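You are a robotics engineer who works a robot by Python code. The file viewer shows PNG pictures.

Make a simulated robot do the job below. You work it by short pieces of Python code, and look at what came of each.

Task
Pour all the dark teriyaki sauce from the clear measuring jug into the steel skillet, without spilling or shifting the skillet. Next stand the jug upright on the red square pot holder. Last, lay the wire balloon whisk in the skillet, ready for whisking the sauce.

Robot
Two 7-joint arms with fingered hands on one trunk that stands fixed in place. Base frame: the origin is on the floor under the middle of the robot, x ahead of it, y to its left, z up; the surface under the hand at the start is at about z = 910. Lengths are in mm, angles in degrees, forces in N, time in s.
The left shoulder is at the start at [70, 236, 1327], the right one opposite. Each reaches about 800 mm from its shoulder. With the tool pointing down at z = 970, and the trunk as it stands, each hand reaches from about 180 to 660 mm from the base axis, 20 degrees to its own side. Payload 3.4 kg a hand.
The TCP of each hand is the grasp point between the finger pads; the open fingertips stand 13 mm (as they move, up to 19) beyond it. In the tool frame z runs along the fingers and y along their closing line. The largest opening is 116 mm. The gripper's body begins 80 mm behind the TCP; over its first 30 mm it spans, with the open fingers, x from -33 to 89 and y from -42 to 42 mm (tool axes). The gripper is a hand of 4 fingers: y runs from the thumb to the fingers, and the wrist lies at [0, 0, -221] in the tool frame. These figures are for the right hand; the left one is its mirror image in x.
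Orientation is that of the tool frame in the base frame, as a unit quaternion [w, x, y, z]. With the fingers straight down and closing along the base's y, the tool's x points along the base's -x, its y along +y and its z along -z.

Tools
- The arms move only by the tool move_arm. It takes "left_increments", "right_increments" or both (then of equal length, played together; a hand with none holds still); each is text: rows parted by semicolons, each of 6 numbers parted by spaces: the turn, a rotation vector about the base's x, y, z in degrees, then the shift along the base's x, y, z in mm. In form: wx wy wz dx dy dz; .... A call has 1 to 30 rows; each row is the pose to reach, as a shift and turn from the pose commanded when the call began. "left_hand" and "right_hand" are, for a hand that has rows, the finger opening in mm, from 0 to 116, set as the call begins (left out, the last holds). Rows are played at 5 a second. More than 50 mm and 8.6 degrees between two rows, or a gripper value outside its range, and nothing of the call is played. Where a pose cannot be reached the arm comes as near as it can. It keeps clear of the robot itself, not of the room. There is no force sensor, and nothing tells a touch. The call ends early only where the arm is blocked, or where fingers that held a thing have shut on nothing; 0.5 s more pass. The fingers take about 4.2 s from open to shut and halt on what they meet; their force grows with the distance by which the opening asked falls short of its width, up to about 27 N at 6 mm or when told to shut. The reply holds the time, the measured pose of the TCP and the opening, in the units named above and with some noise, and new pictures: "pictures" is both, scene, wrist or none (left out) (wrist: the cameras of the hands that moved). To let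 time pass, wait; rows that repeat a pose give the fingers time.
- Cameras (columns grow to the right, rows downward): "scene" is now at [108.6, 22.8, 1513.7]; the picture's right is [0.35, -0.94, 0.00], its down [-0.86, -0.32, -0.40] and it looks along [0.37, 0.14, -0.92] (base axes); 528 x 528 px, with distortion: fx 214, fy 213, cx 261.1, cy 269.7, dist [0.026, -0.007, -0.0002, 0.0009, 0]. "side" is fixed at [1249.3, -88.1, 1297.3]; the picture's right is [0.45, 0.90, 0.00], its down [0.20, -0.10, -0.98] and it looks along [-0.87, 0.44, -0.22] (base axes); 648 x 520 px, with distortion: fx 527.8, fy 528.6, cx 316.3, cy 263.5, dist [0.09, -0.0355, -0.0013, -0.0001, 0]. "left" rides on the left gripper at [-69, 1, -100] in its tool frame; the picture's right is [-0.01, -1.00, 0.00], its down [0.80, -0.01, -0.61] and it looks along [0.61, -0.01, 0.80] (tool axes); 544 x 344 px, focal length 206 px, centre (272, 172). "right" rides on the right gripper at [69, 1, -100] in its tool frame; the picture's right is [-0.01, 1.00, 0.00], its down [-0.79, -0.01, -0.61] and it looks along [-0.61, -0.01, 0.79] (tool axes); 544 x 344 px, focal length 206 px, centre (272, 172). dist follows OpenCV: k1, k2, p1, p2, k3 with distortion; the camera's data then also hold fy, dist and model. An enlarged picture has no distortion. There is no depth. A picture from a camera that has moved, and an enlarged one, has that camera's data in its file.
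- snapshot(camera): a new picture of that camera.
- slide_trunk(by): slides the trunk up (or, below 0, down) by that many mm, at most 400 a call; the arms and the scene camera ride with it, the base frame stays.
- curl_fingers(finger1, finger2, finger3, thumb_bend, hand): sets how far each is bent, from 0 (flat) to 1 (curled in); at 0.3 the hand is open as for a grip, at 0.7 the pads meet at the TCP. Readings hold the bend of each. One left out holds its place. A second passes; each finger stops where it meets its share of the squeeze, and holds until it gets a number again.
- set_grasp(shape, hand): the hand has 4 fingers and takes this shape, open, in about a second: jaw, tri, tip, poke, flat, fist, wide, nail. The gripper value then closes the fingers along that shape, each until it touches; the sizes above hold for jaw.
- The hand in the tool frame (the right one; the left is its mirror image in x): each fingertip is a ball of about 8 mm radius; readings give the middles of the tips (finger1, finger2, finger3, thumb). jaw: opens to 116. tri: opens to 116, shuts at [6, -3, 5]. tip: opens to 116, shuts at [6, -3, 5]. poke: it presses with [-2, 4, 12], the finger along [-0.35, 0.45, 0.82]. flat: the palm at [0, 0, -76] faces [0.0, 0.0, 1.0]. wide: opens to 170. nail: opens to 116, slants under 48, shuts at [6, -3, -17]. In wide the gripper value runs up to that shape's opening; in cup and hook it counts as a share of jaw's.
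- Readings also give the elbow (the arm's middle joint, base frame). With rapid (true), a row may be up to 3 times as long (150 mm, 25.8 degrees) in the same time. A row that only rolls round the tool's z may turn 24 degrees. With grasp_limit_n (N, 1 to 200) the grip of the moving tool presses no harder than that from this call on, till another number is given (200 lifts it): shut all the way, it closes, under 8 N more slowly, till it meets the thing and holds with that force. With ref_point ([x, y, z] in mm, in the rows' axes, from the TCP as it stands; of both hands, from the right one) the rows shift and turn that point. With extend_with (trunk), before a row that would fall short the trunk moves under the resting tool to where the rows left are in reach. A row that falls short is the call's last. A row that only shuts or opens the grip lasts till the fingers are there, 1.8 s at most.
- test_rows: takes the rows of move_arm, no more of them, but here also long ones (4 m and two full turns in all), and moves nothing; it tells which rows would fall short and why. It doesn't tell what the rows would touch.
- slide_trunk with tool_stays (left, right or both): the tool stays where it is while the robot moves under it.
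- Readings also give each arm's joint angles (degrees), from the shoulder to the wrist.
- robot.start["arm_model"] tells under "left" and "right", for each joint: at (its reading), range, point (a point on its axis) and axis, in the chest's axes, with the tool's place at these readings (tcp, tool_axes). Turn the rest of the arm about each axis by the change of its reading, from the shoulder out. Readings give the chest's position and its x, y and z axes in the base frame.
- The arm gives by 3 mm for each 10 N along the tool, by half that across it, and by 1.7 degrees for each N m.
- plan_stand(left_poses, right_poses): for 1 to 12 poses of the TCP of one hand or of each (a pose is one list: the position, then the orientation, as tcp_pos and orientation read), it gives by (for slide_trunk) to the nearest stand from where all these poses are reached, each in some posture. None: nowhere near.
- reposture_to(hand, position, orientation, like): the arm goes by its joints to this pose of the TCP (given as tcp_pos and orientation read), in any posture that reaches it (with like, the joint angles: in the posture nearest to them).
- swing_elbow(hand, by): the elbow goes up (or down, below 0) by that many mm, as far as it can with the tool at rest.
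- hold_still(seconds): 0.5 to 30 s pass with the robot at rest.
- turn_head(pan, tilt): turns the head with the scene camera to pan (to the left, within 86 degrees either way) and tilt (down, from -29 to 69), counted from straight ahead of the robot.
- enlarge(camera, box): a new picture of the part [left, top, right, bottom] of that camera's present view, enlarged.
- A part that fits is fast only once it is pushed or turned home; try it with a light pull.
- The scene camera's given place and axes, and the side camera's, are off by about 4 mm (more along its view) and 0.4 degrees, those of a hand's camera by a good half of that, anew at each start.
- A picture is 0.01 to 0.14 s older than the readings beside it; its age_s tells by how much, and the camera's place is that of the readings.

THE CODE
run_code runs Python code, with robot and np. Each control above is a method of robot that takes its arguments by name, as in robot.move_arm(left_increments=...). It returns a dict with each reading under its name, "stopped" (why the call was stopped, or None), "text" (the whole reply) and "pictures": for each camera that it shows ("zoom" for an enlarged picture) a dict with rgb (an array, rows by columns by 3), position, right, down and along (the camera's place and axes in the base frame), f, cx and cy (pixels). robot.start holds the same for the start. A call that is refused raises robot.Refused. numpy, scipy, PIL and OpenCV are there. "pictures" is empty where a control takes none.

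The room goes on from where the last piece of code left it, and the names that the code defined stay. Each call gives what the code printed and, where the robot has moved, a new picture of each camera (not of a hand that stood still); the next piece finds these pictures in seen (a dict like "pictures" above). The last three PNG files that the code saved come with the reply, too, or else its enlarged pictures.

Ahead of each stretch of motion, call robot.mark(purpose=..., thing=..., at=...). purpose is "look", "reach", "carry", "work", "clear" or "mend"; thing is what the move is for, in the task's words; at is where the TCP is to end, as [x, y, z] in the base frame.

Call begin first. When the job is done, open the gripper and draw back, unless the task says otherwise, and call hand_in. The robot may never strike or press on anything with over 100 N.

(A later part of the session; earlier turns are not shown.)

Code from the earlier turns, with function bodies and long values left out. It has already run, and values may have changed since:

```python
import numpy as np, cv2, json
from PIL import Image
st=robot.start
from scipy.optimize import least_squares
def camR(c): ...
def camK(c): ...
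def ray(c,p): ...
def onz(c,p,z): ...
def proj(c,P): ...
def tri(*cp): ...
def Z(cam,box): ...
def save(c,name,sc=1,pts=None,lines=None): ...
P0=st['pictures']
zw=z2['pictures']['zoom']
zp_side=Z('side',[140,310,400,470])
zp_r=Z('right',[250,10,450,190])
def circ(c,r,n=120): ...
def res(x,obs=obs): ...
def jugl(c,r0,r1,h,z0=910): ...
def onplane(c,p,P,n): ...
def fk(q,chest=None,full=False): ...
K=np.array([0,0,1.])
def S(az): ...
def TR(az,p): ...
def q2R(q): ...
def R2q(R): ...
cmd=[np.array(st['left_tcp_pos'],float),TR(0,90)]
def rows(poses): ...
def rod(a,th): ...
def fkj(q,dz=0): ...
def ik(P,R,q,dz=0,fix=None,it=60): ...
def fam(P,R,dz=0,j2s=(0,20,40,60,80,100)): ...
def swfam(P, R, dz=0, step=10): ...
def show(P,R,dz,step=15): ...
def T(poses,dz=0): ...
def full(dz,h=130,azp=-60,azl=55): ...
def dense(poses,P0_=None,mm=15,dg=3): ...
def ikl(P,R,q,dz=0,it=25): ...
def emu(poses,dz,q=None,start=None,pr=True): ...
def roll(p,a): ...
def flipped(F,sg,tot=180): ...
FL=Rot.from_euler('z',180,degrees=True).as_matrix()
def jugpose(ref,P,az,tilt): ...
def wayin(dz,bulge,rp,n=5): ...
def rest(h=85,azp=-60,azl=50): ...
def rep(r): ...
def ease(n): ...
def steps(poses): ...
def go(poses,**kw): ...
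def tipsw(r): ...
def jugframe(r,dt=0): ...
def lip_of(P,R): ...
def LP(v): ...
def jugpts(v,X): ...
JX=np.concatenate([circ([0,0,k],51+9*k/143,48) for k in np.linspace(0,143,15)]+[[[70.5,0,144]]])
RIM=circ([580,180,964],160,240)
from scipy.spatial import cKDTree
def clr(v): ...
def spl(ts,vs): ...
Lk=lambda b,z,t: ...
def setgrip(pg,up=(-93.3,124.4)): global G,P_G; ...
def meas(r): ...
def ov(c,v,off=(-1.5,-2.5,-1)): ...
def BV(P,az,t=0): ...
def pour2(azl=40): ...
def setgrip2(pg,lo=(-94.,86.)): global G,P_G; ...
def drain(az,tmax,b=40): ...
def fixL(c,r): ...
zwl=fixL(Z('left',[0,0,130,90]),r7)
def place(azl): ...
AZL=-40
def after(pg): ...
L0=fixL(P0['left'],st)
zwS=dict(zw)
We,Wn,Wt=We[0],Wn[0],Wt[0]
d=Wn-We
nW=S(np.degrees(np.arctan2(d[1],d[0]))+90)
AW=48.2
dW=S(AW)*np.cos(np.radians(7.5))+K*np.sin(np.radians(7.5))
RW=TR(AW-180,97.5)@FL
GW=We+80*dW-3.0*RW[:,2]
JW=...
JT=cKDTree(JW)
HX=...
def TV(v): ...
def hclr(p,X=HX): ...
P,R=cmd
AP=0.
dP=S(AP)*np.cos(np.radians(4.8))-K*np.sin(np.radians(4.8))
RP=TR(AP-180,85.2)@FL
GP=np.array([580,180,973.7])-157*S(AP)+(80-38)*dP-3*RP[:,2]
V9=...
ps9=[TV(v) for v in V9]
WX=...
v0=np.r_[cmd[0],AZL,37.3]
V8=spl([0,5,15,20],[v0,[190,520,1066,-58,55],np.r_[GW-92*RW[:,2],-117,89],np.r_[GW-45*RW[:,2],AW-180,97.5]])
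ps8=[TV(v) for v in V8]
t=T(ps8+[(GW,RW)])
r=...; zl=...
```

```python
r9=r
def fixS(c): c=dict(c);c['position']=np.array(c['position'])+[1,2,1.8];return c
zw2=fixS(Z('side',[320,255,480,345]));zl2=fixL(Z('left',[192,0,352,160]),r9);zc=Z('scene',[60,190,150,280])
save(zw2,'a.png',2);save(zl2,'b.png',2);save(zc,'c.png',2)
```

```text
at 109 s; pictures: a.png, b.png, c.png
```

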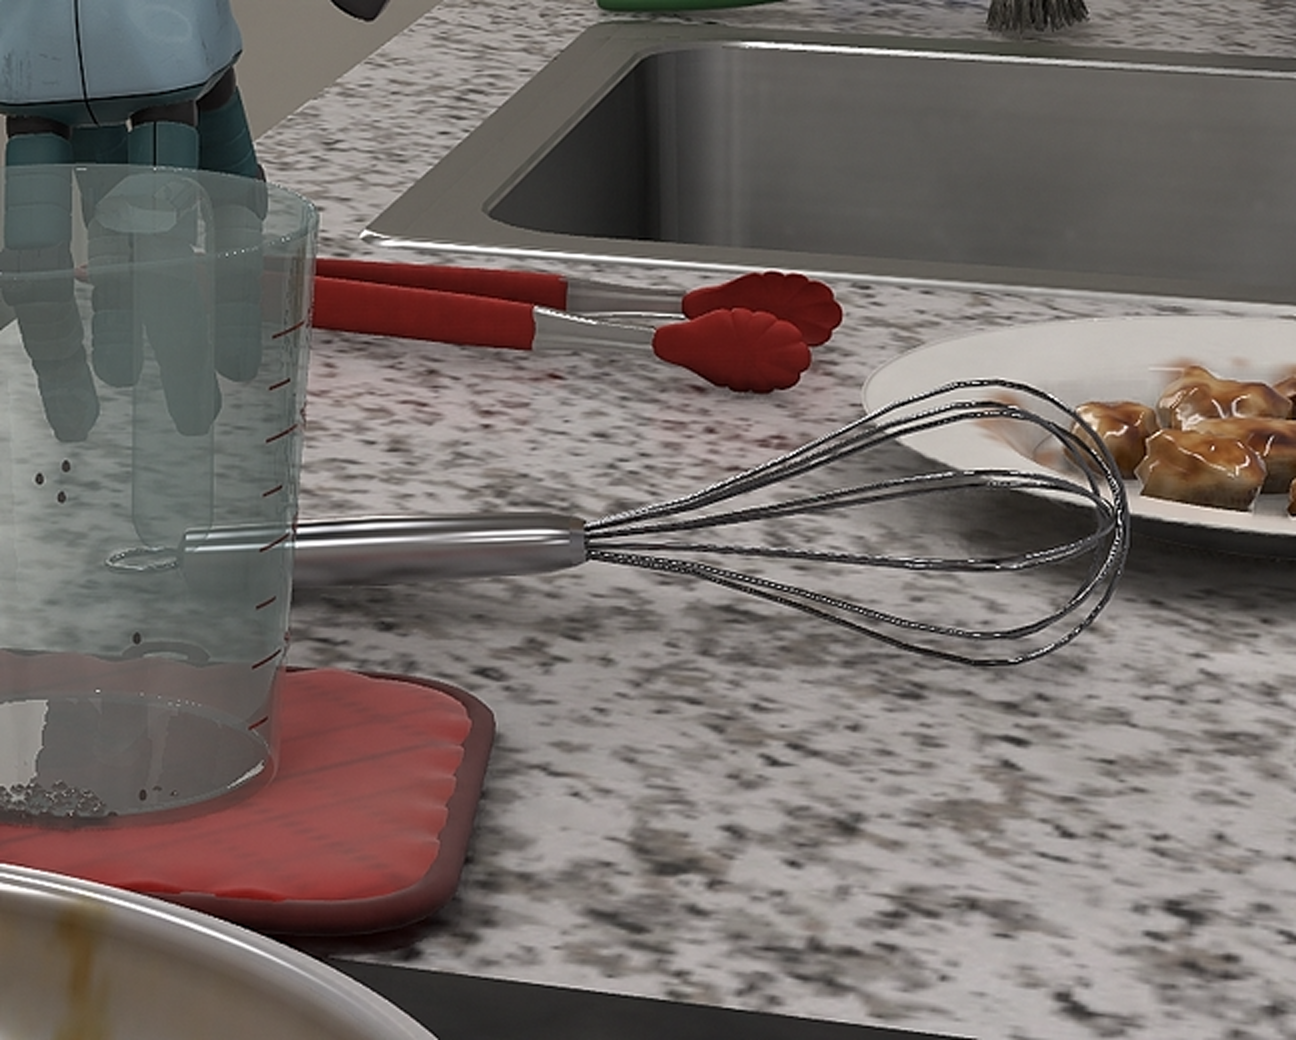

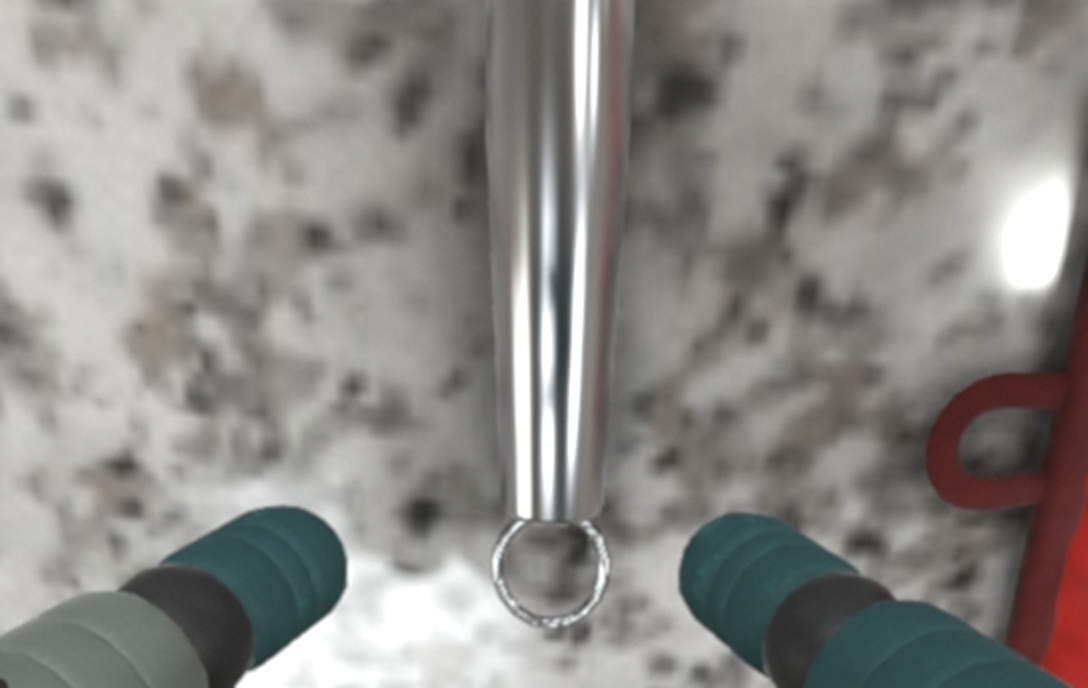

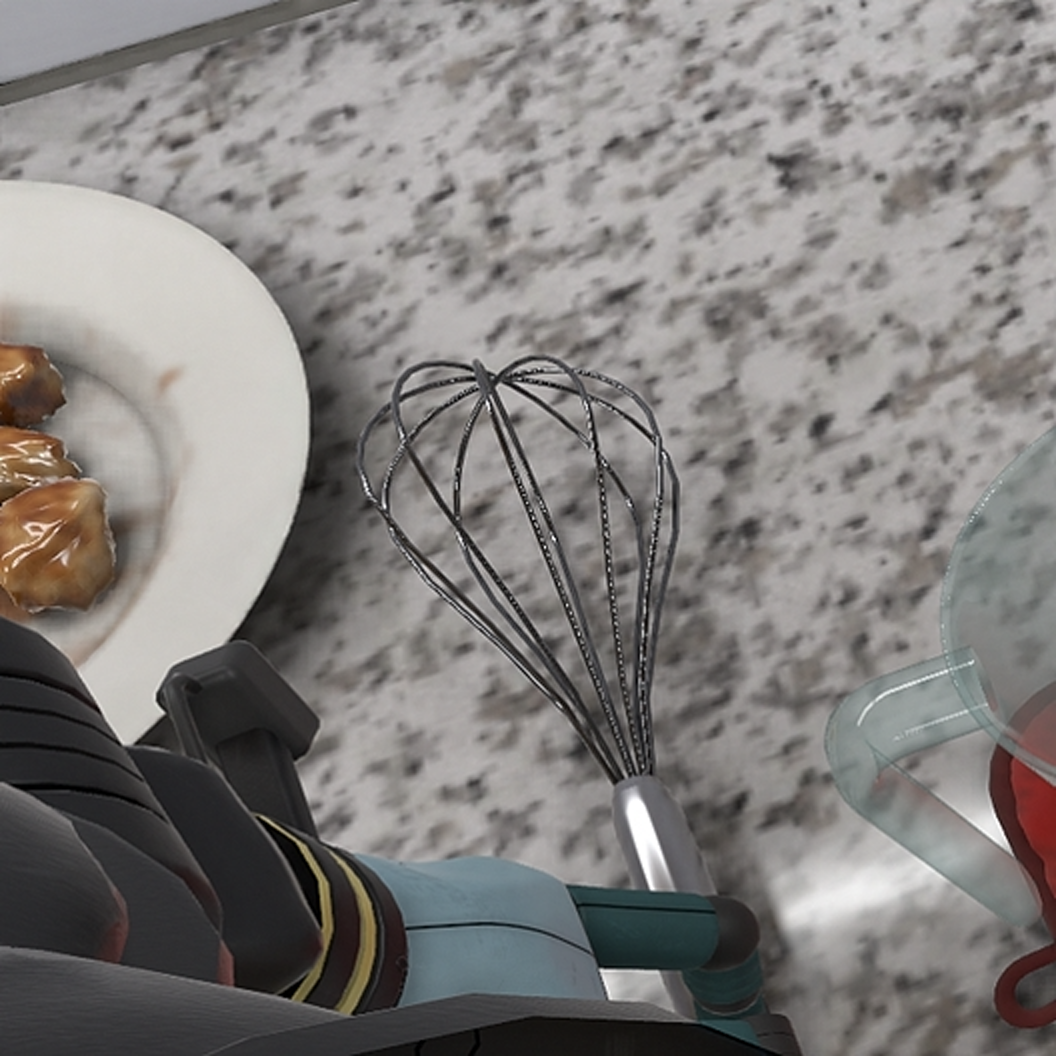

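```python
e,res_=tri((zw2,(91,279)),(zl2,(276,252)));print('end',e,res_,'ring',tri((zw2,(53,281)),(zl2,(275,314))))
m=onz(zl2,(281,2),928);print('mid',m,np.degrees(np.arctan2(*(m-e)[1::-1])),np.linalg.norm(m-e))
AW=float(np.degrees(np.arctan2(*(m-e)[1::-1])));nW=S(AW+90)
for p in [(92,265),(92,294),(190,257),(190,292),(255,256),(255,287),(293,270),(564,258)]:
    q=onplane(zw2,p,e,nW);print(p,round((q-e)@S(AW),1),q[2].round(1))
We=e.copy();We[2]=918.5
dW=S(AW)*np.cos(np.radians(7.5))+K*np.sin(np.radians(7.5))
RW=TR(AW-180,97.5)@FL;GW=We+80*dW-3.5*RW[:,2];print(GW)
v0=np.r_[cmd[0],48.2-180,97.5]
V8=spl([0,6,11],[v0,np.r_[GW-30*RW[:,2]-6*dW,AW-180,97.5],np.r_[GW,AW-180,97.5]]);ps8=[TV(v) for v in V8]
V9=spl([0,6,11,17,23,28],[np.r_[GW,AW-180,97.5],[228,578,1030,-134,96],[280,530,1120,-141,93],[385,400,1130,-158,90],[452,240,1072,-175,87],np.r_[GP+25*K,AP-180,85.2]]);ps9=[TV(v) for v in V9]
print([hclr(p) for p in ps8],[min(hclr(p),hclr(p,WX)) for p in ps9])
print(T(ps8+ps9[1::2]+[(GP,RP),(GP+[-30,0,120],RP)]))
```

```text
end [172.  521.1 919.6] [0.9, 0.9] ring (array([155.5, 502.9, 917. ]), [2.3, 2.3])
mid [219.6 573.3 928. ] 47.67527857735762 71.18116413121454
(92, 265) 1.4 928.1
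(92, 294) 1.6 910.0
(190, 257) 60.5 937.9
(190, 292) 61.0 916.4
(255, 256) 98.9 941.6
(255, 287) 99.4 922.7
(293, 270) 121.2 934.9
(564, 258) 272.6 954.4
[225.1 579.4 932.4]
[35, 33, 32, 28, 27, 27, 28, 29, 29, 30, 30] [30, 30, 30, 30, 29, 34, 35, 35, 39, 46, 49, 48, 50, 49, 51, 52, 53, 50, 47, 41, 55, 76, 90, 103, 115, 128, 139, 143]
every row is in reach
at 109 s; pictures: scene, side
```

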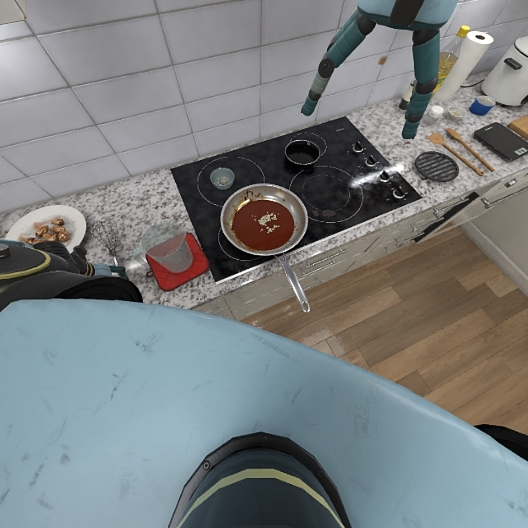

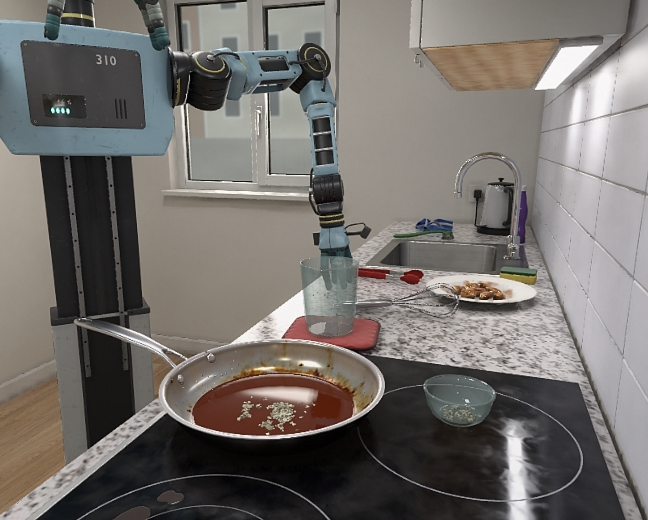

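```python
robot.mark(purpose='reach',thing='wire balloon whisk',at=GW.round().tolist())
r=go(ps8,left_hand=36)
zl=fixL(Z('left',[172,0,372,260]),r);za=fixS(Z('side',[335,265,415,330]))
save(zl,'a.png',2,pts=tipsw(r));save(za,'b.png',2,pts=tipsw(r))
```

```text
stopped None t 111.9 tcp [224.6, 579.6, 932.7] w 35.9 q [39.3, 95.5, -102.3, 92.2, -98.0, 21.8, -37.4] chest [3.0, 2.3, 1427.3]
  err [-0.5  0.2  0.3] [-0.2 -0.2 -0.1] tips [[-19.3, 25.2, 4.6], [18.5, 26.4, 4.2], [18.8, -25.8, 3.7], [-18.7, -25.3, 4.3]]
["left joints allow a turn about the tool's z of: [130.0, -210.0]"]
at 112 s; pictures: scene, left, side, a.png, b.png
```

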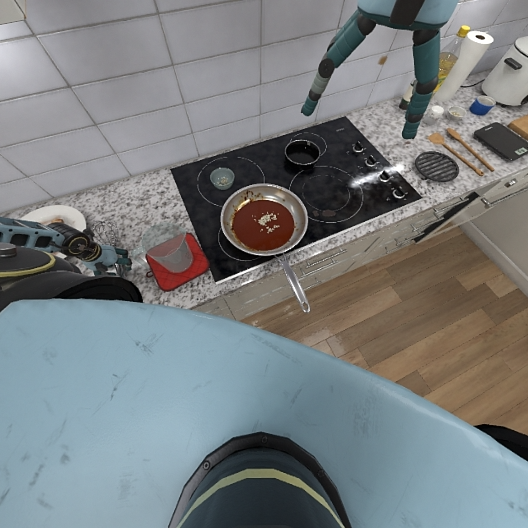

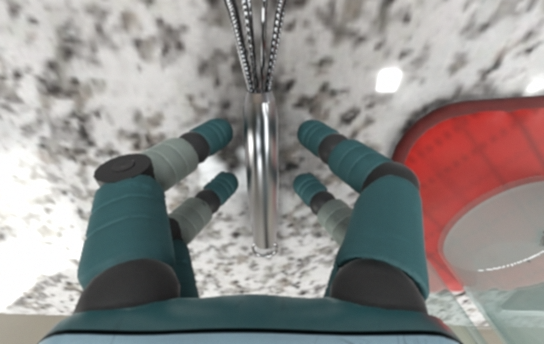

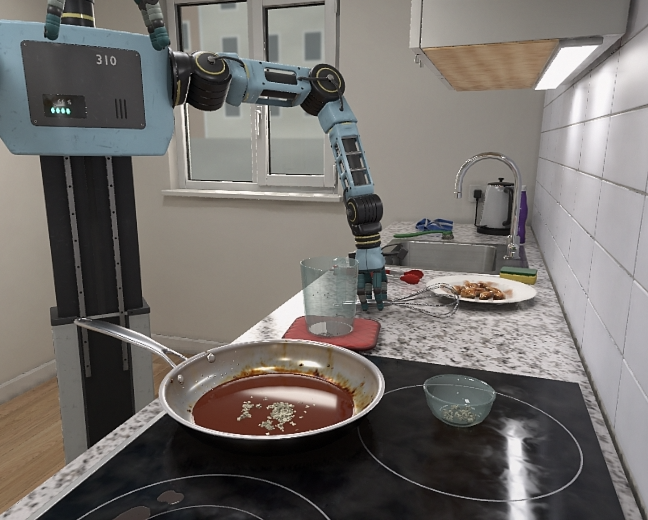

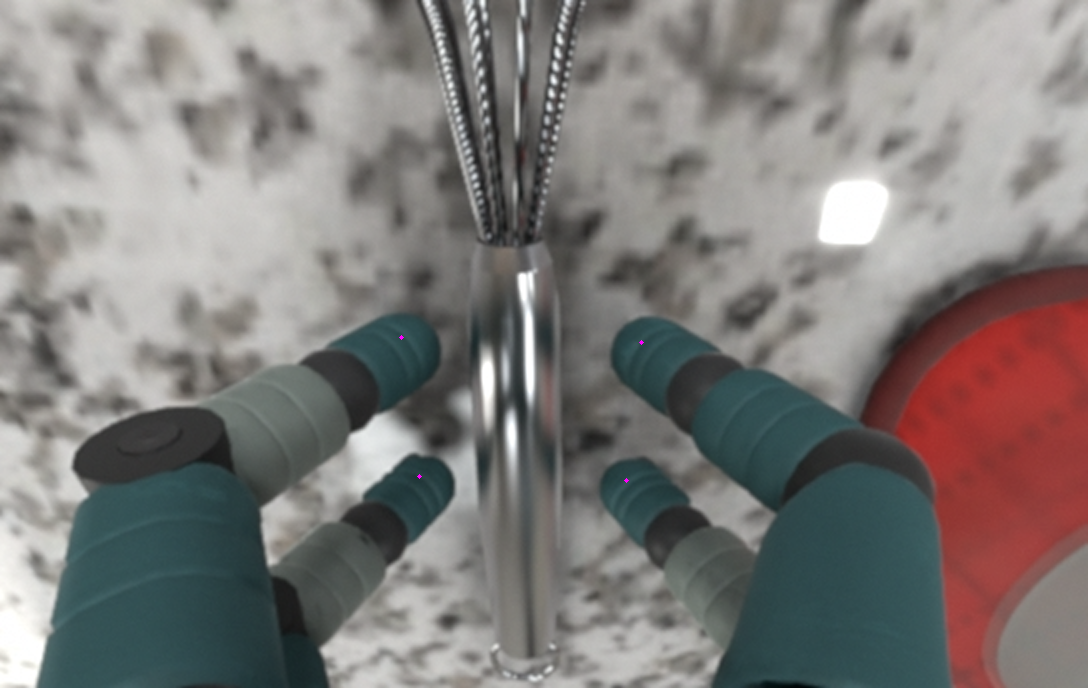

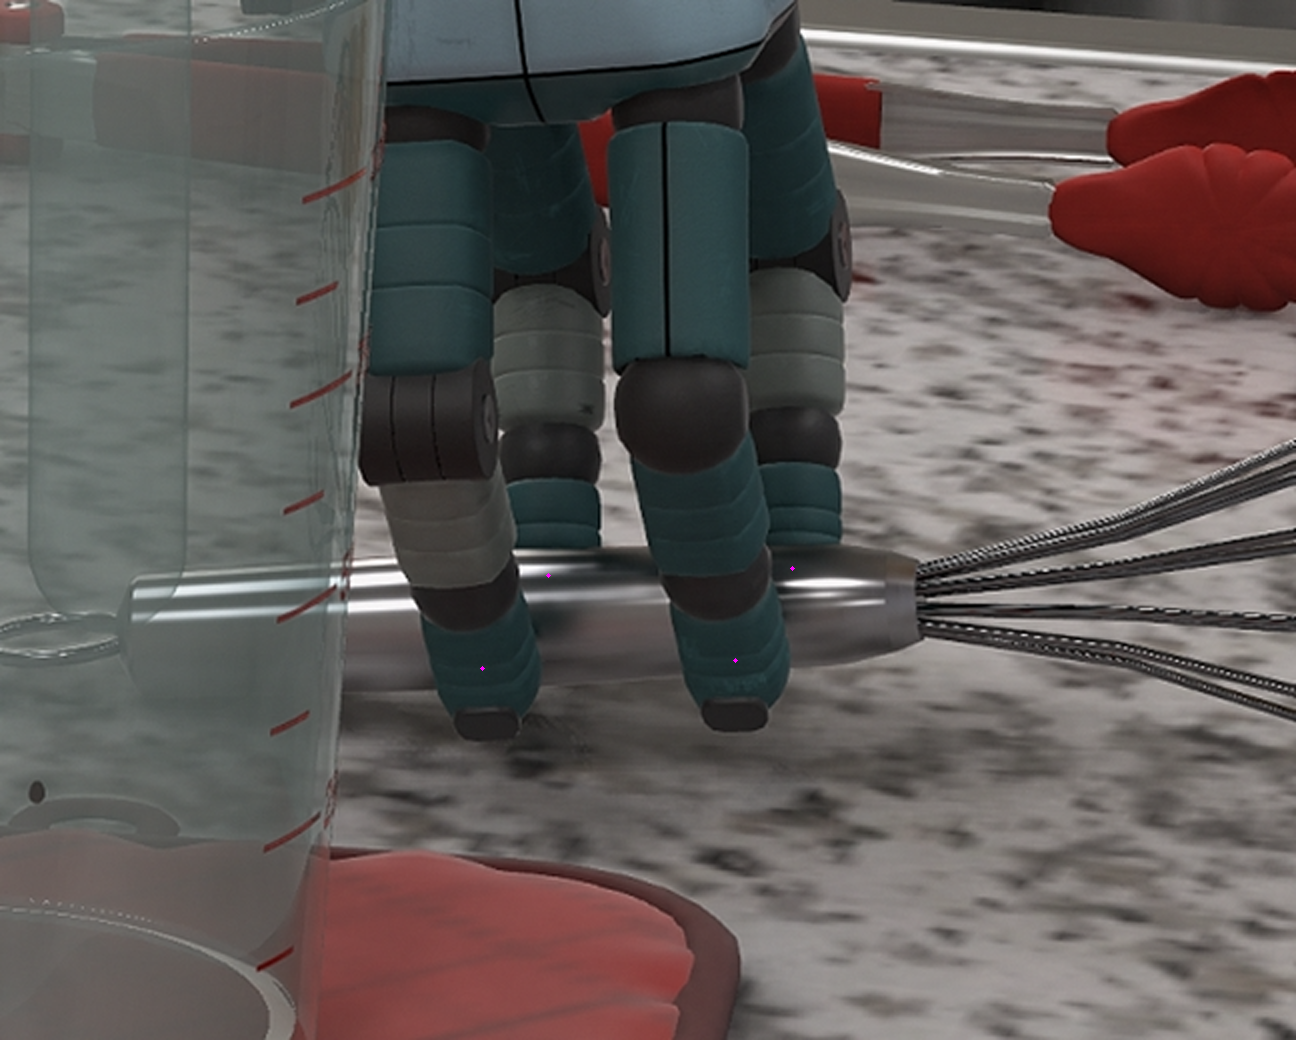

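```python
GW=GW+1.8*RW[:,1]+0.4*K
r=go([(GW,RW)]*5,left_hand=0);rw=r
zl=fixL(Z('left',[172,0,372,260]),r);za=fixS(Z('side',[320,255,480,345]));zlw=zl
save(zl,'a.png',2);save(za,'b.png',2)
```

```text
stopped None t 113.5 tcp [223.1, 581.3, 931.6] w 16.9 q [39.2, 95.6, -102.4, 92.1, -97.8, 21.5, -37.7] chest [3.3, 2.0, 1425.8]
  err [-0.7  0.7 -1.2] [-0.2 -0.2 -0.1] tips [[-19.2, 13.8, 4.5], [18.4, 14.5, 3.5], [19.5, -16.0, 4.0], [-18.4, -14.1, 3.8]]
["left joints allow a turn about the tool's z of: [130.0, -210.0]"]
at 114 s; pictures: scene, left, side, a.png, b.png
```

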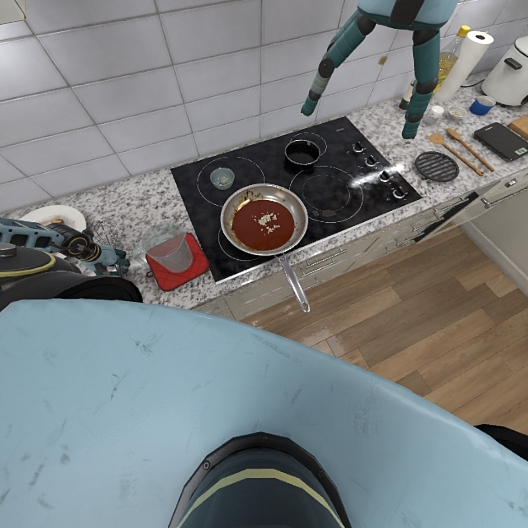

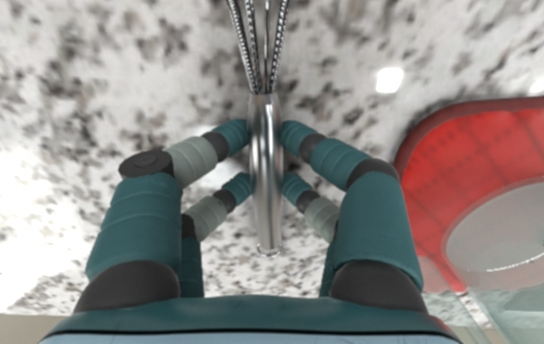

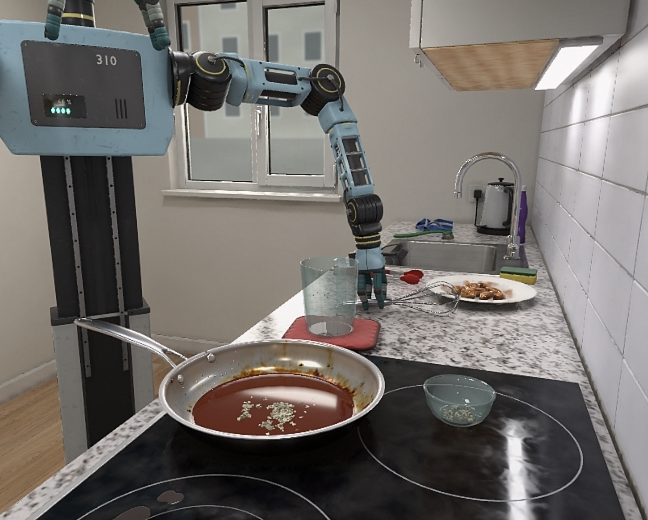

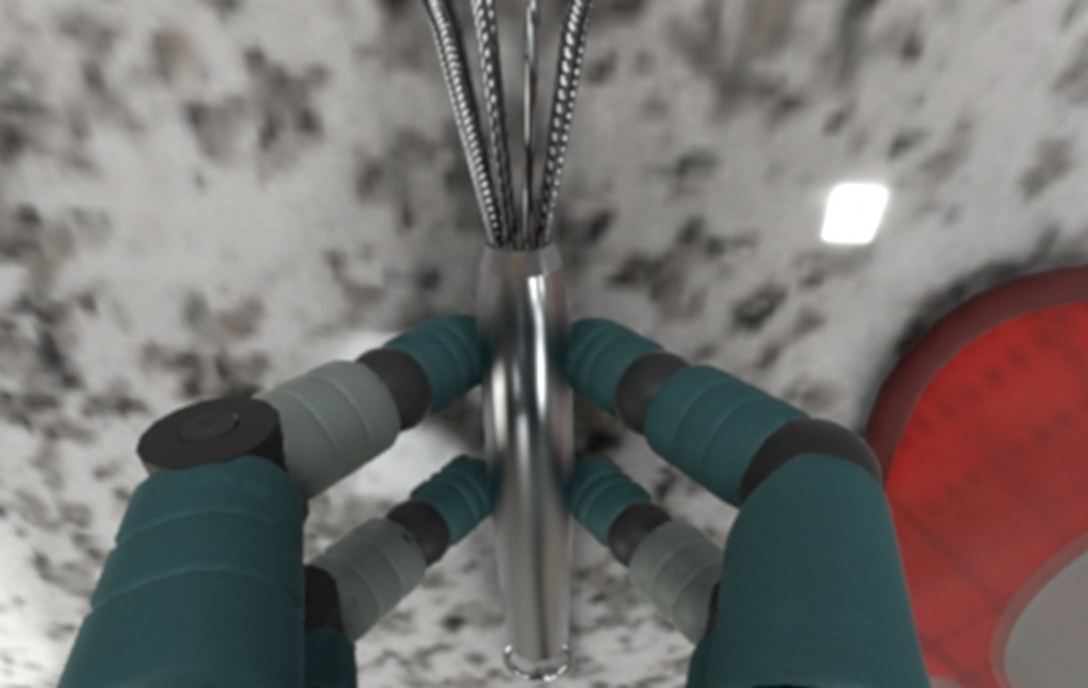

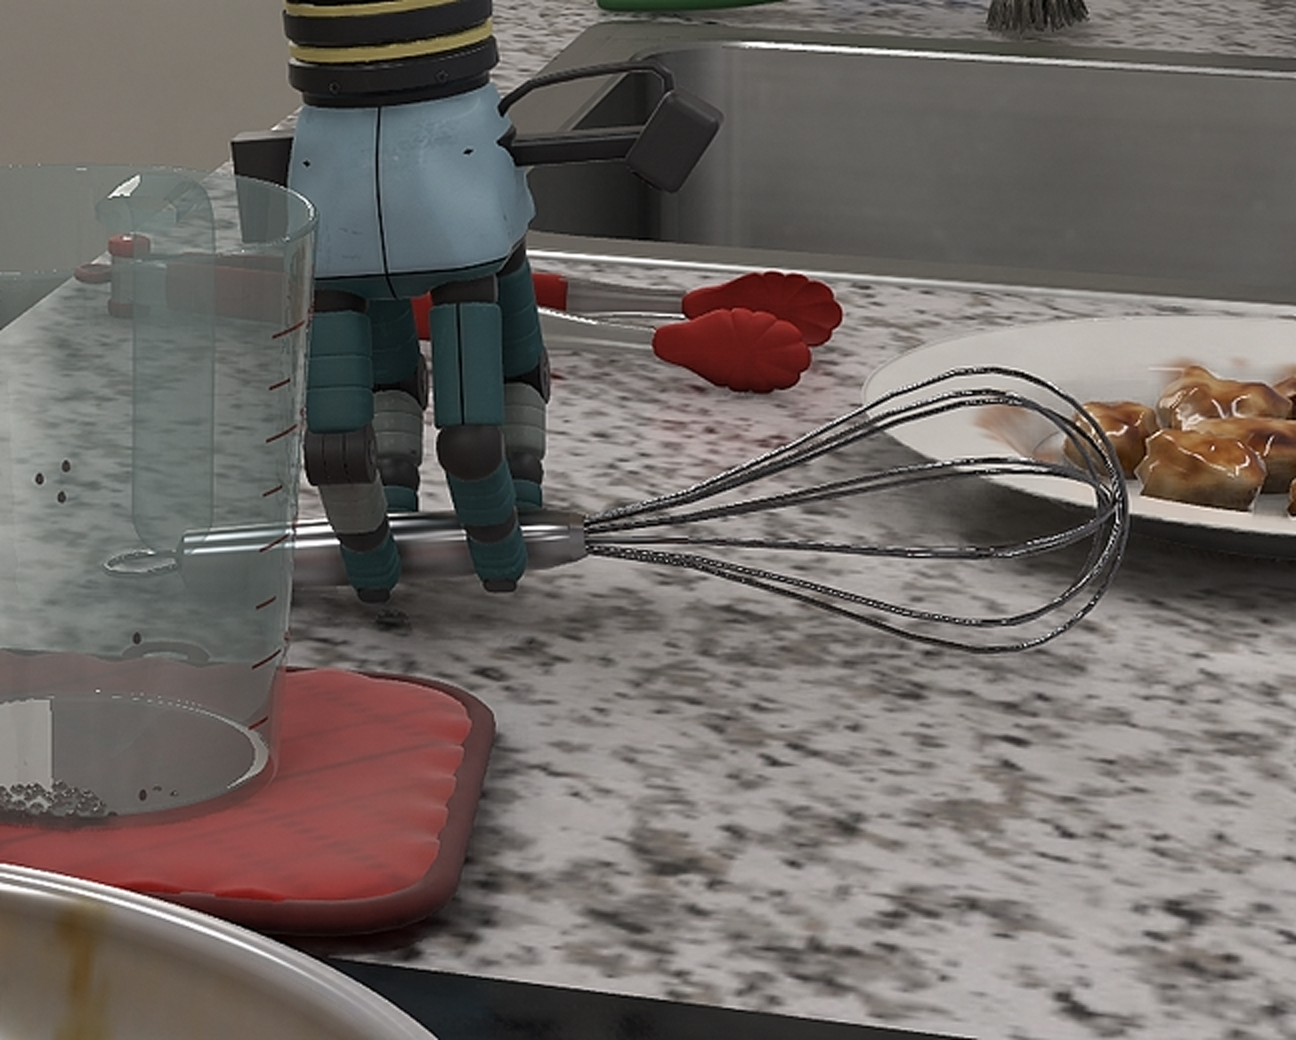

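```python
RP=TR(AP-180,84.6)@FL;GP=np.array([580,180,974.5])-157*S(AP)+(80-40)*dP-1.5*RP[:,2]
V9=spl([0,6,11,17,23,28],[np.r_[GW,AW-180,97.5],[230,580,1030,-134,96],[288,535,1120,-141,93],[395,400,1130,-158,90],[455,240,1072,-175,87],np.r_[GP+22*K,AP-180,84.6]]);ps9=[TV(v) for v in V9]
print([min(hclr(p),hclr(p,WX)) for p in ps9],steps(ps9).max(0))
t=T(ps9+[(GP,RP)]);print(t)
if t.startswith('every'):
    robot.mark(purpose='carry',thing='wire balloon whisk',at=GP.round().tolist())
    r=go(ps9)
    zl=fixL(Z('left',[172,0,372,260]),r);za=fixS(Z('side',[150,260,400,450]));zc=Z('scene',[200,160,330,290])
    save(zl,'a.png',2,lines=[RIM[90:150]]);save(za,'b.png',2,lines=[RIM]);save(zc,'c.png',2)
```

```text
[32, 32, 31, 31, 30, 35, 37, 37, 41, 49, 50, 48, 49, 49, 50, 53, 53, 51, 48, 44, 58, 78, 92, 104, 115, 128, 139, 143] [34.   3.3]
every row is in reach
stopped None t 119.6 tcp [463.6, 178.9, 995.3] w 16.9 q [52.6, 37.1, -75.3, 85.4, -114.9, 82.3, -43.4] chest [5.4, 0.7, 1426.6]
  err [ 0.6 -1.1  0.7] [-0.1 -0.1  0. ] tips [[-19.2, 13.8, 4.5], [18.4, 14.5, 3.5], [19.5, -16.0, 4.0], [-18.4, -14.1, 3.8]]
["left joints allow a turn about the tool's z of: [130.0, -240.0]"]
at 120 s; pictures: scene, left, side, a.png, b.png, c.png
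```

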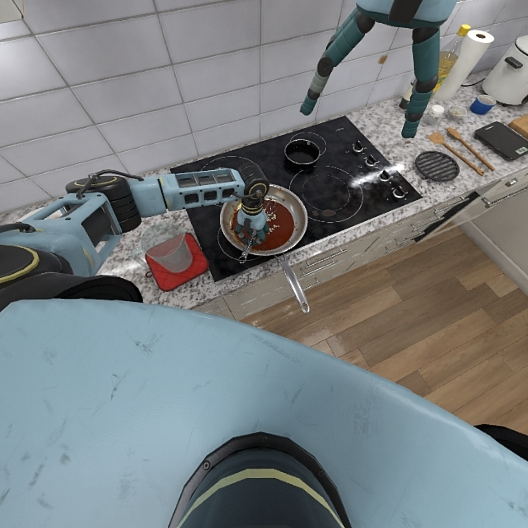

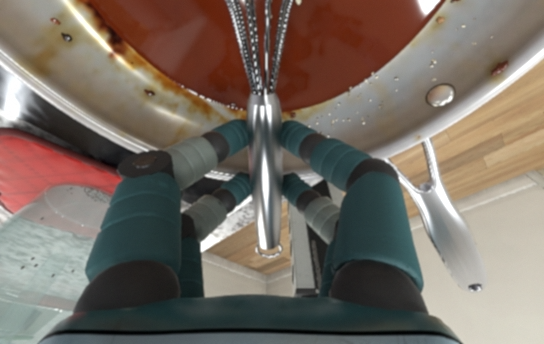

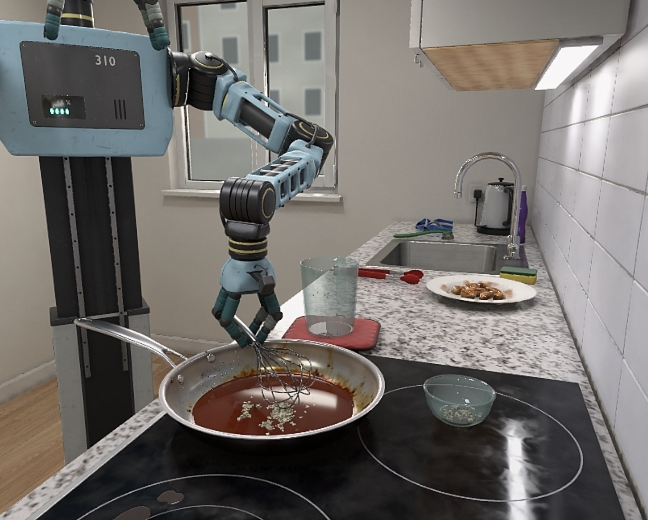

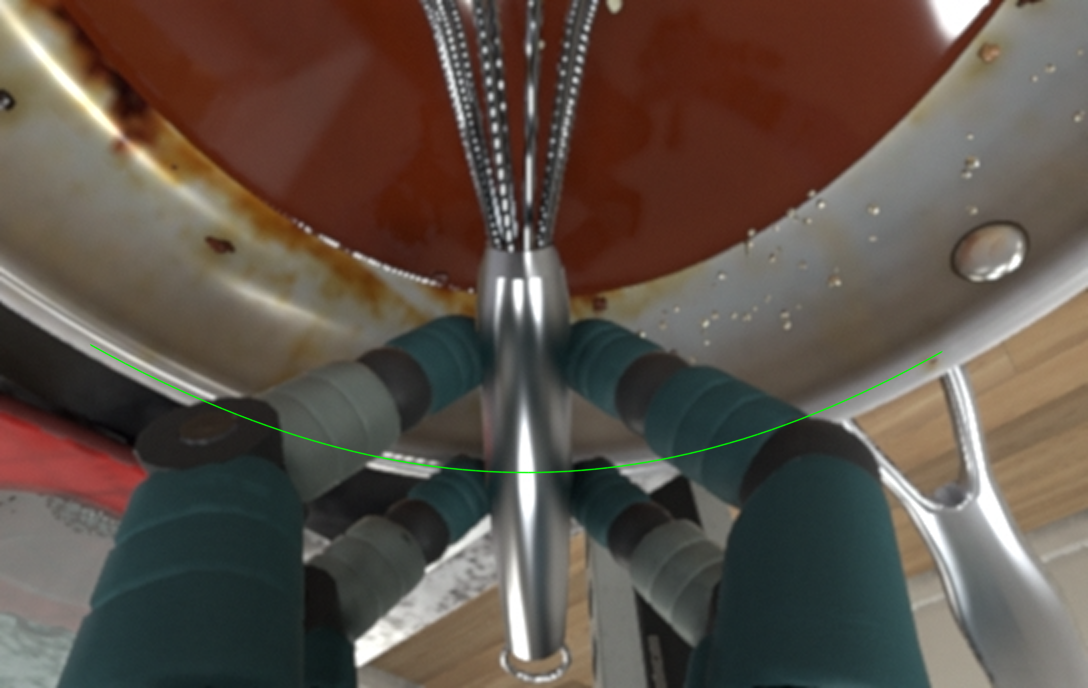

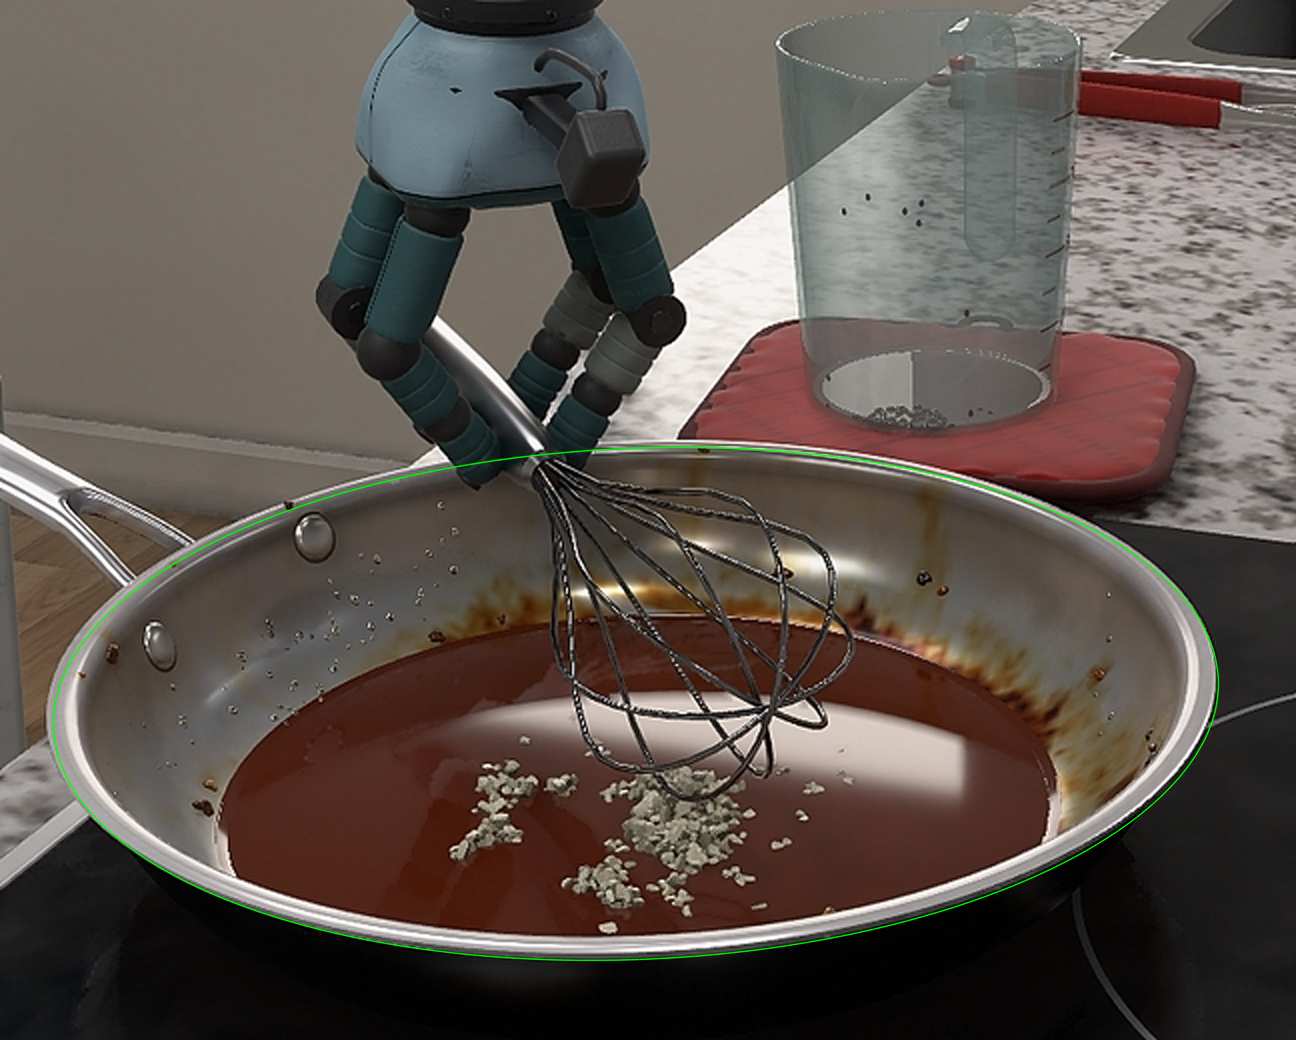

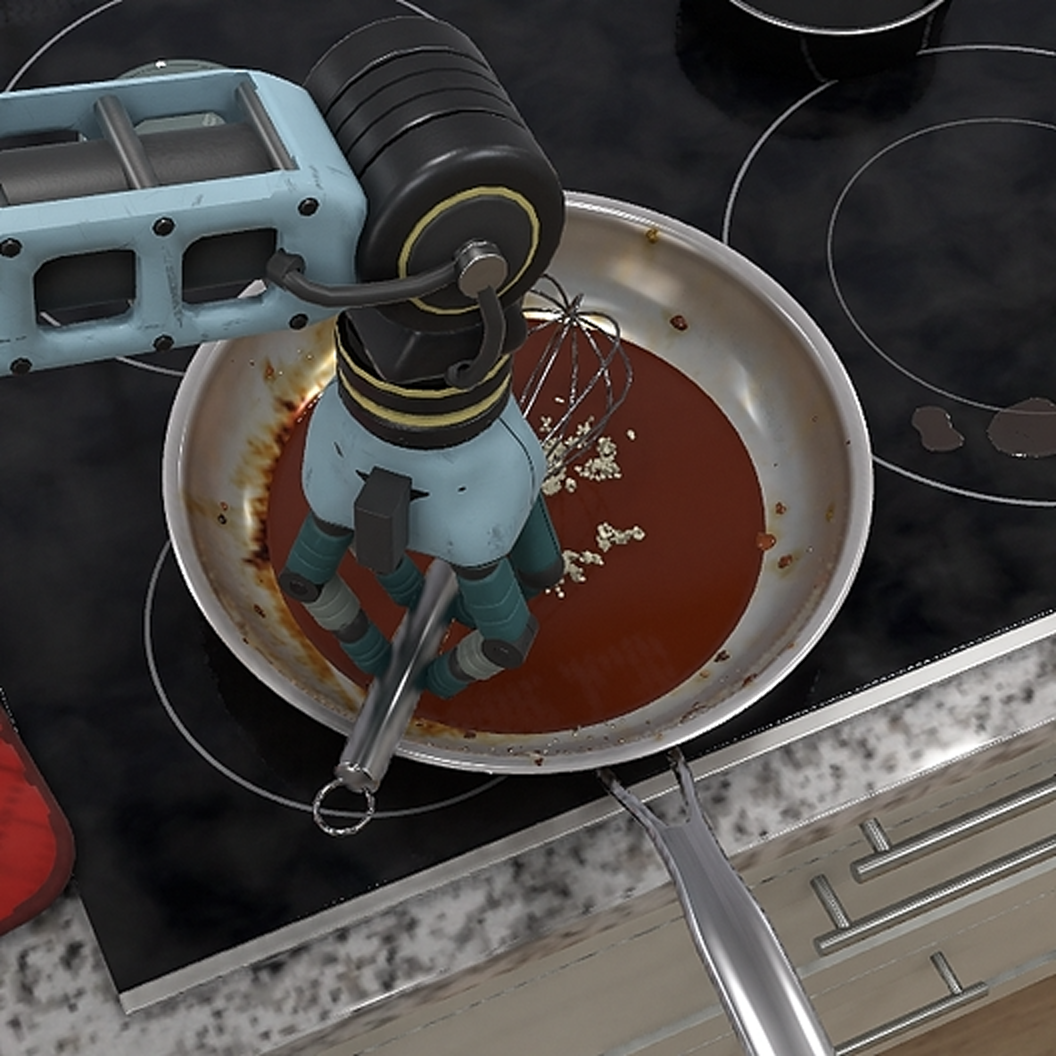

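```python
rr=least_squares(lambda x:res(x,[(za,[(24,358),(607,340),(330,220),(300,477),(100,436),(500,439),(150,253),(500,241)]),(zl,[(0,151),(60,187),(190,234),(420,211),(480,182),(543,143)])]),[580,180,964,160],loss='soft_l1');print(rr.x,rr.fun)
Pm,Rm=meas(r)
nk=tri((za,(272,234)),(zl,(261,123)));print('neck',nk)
zcF=dict(zc);zcF['position']=np.array(zc['position'])+[-2,-7,0]
print('tip',tri((za,(385,356)),(zcF,(285,155))),onplane(za,(385,356),nk[0],[0,1,0]))
Pg,Rg=meas(rw);d0=S(AW)*np.cos(np.radians(8.3))+K*np.sin(np.radians(8.3))
for l in (0,40,121,232,272): print(l,((We+0.5*K+l*d0-Pg)@Rg)@Rm.T+Pm)
print('garlic',tri((za,(230,425)),(zcF,(276,296))), 'old',tri((fixS(zp_side),(303,350)),(zp_r,(222,180))))
```

```text
[577.4 179.  965.8 161.3] [-1.7  0.1 -1.7  1.3 -3.9 -0.3 -8.2  1.4 -0.5  0.3 -0.3  2.   2.2  2.5]
neck (array([504.2, 178. , 992.6]), [0.7, 0.7])
tip (array([655.3, 184.2, 977.6]), [0.3, 0.3]) [669.6 178.  985.4]
0 [ 383.9  176.1 1000.5]
40 [423.7 176.1 997.3]
121 [504.5 176.1 991. ]
232 [615.2 176.1 982.3]
272 [655.  176.2 979.2]
garlic (array([550.9, 143.8, 901.7]), [10.3, 10.3]) old (array([571.6, 154.3, 890. ]), [7.6, 7.6])
at 120 s; pictures: none, as the robot has not moved
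```

```python
P=cmd[0].copy();GP=P+[-1,1.0,-23]
r=go([(P+(GP-P)*f,RP) for f in ease(6)])
zl=fixL(Z('left',[172,0,372,260]),r);za=fixS(Z('side',[190,300,340,430]))
save(zl,'a.png',2);save(za,'b.png',2)
```

```text
stopped None t 121.1 tcp [463.3, 180.1, 975.2] w 16.8 q [51.3, 35.7, -76.1, 82.0, -115.6, 80.0, -44.7] chest [3.6, 0.6, 1426.8]
  err [ 1.3 -0.9  3.6] [-0.2 -0.   0. ] tips [[-19.2, 13.8, 4.5], [18.4, 14.5, 3.5], [19.4, -14.9, 4.3], [-18.4, -14.1, 3.8]]
["left joints allow a turn about the tool's z of: [130.0, -240.0]"]
at 121 s; pictures: scene, left, side, a.png, b.png
```

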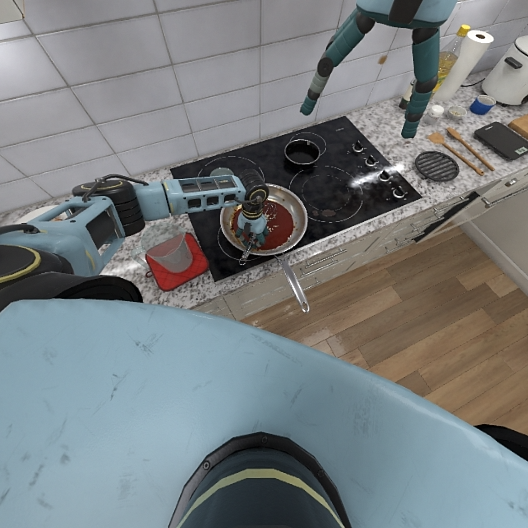

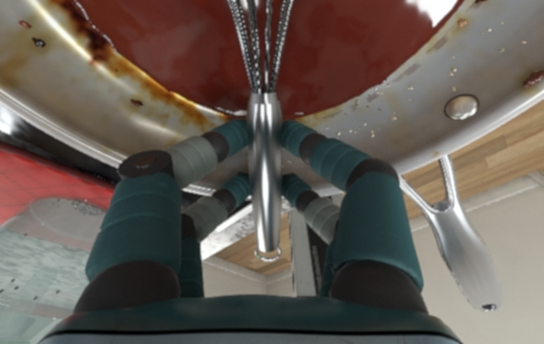

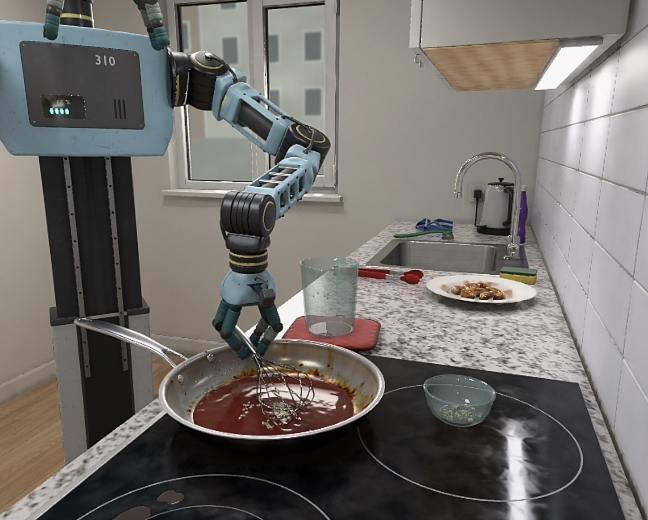

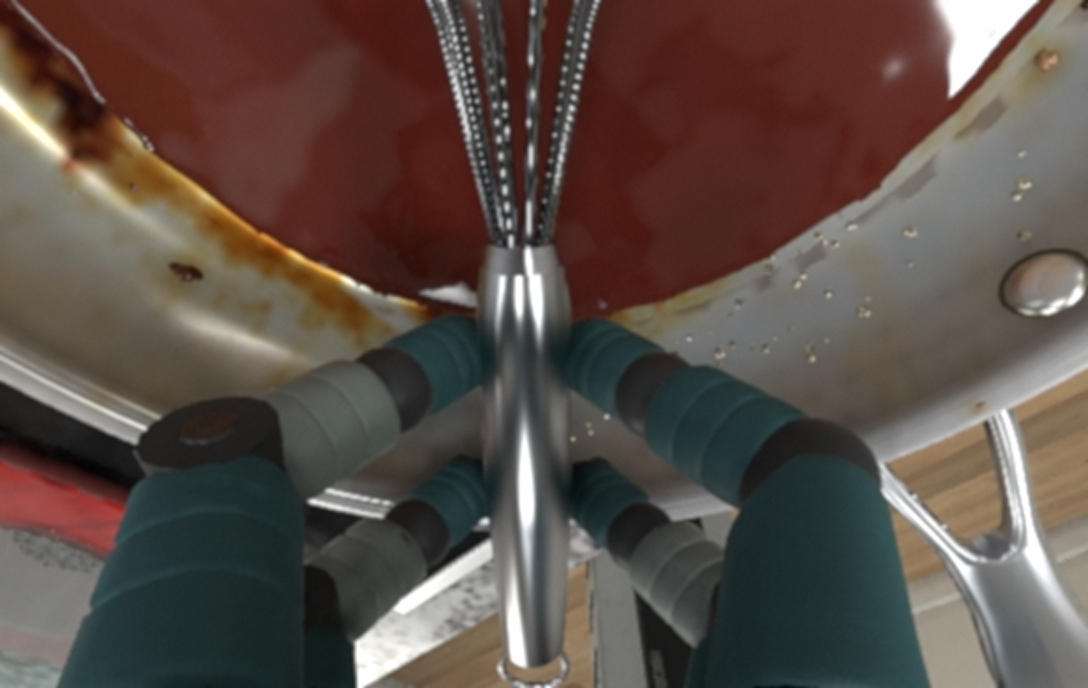

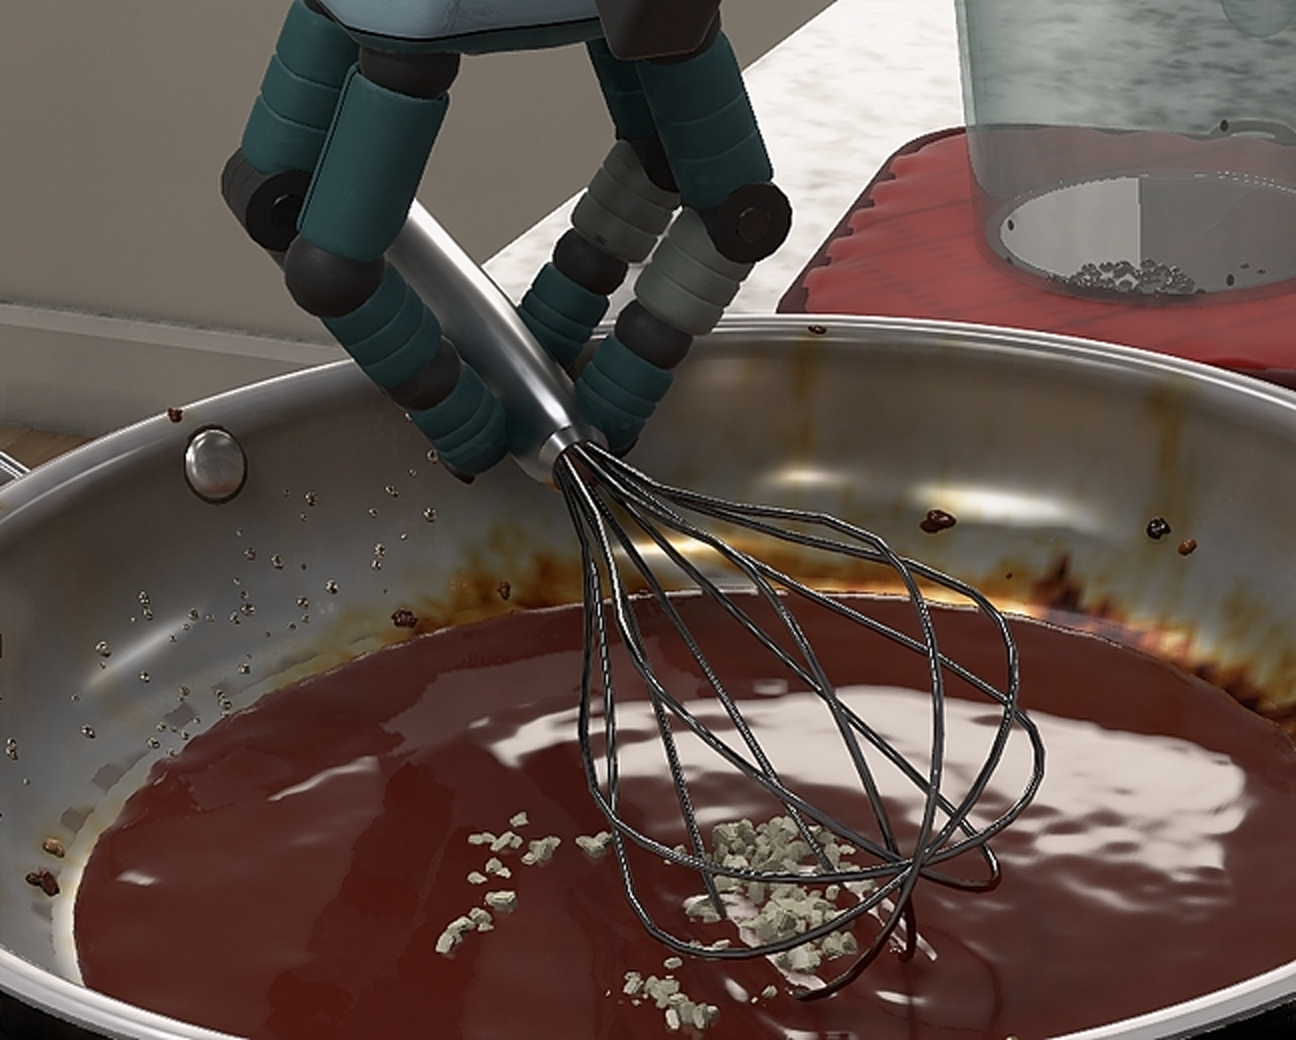

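```python
P=cmd[0]+[0.5,0,3.5];END=np.array([400,215,1130.])
ps=[(P,RP)]*5+[(P+np.array([(END-P)[0]*f**2,(END-P)[1]*f**2,(END-P)[2]*f]),RP) for f in ease(9)]
print([hclr(p) for p in ps]);t=T(ps);print(t)
if t.startswith('every'):
    robot.mark(purpose='clear',thing='wire balloon whisk',at=END.tolist())
    r=go(ps,left_hand=44)
    za=Z('side',[140,310,400,470]);zc=Z('scene',[125,165,345,315]);zr=Z('right',[260,20,420,160])
    Image.fromarray(np.hstack([zp_side['rgb'],za['rgb']])).save('a.png');save(zc,'b.png',2);save(zr,'c.png',2)
```

```text
[147, 147, 147, 147, 147, 146, 141, 135, 130, 127, 123, 121, 118, 118]
every row is in reach
stopped None t 126.7 tcp [399.8, 214.5, 1131.1] w 43.8 q [58.0, 56.4, -67.3, 115.9, -103.0, 96.0, -34.0] chest [3.6, 2.0, 1426.1]
  err [-0.2 -0.5  1.1] [-0.3 -0.1  0.1] tips [[-19.2, 29.9, 3.9], [18.6, 30.3, 4.6], [18.7, -30.6, 5.6], [-18.2, -30.3, 4.8]]
["left joints allow a turn about the tool's z of: [140.0, -210.0]"]
at 127 s; pictures: scene, left, side, a.png, b.png, c.png
```

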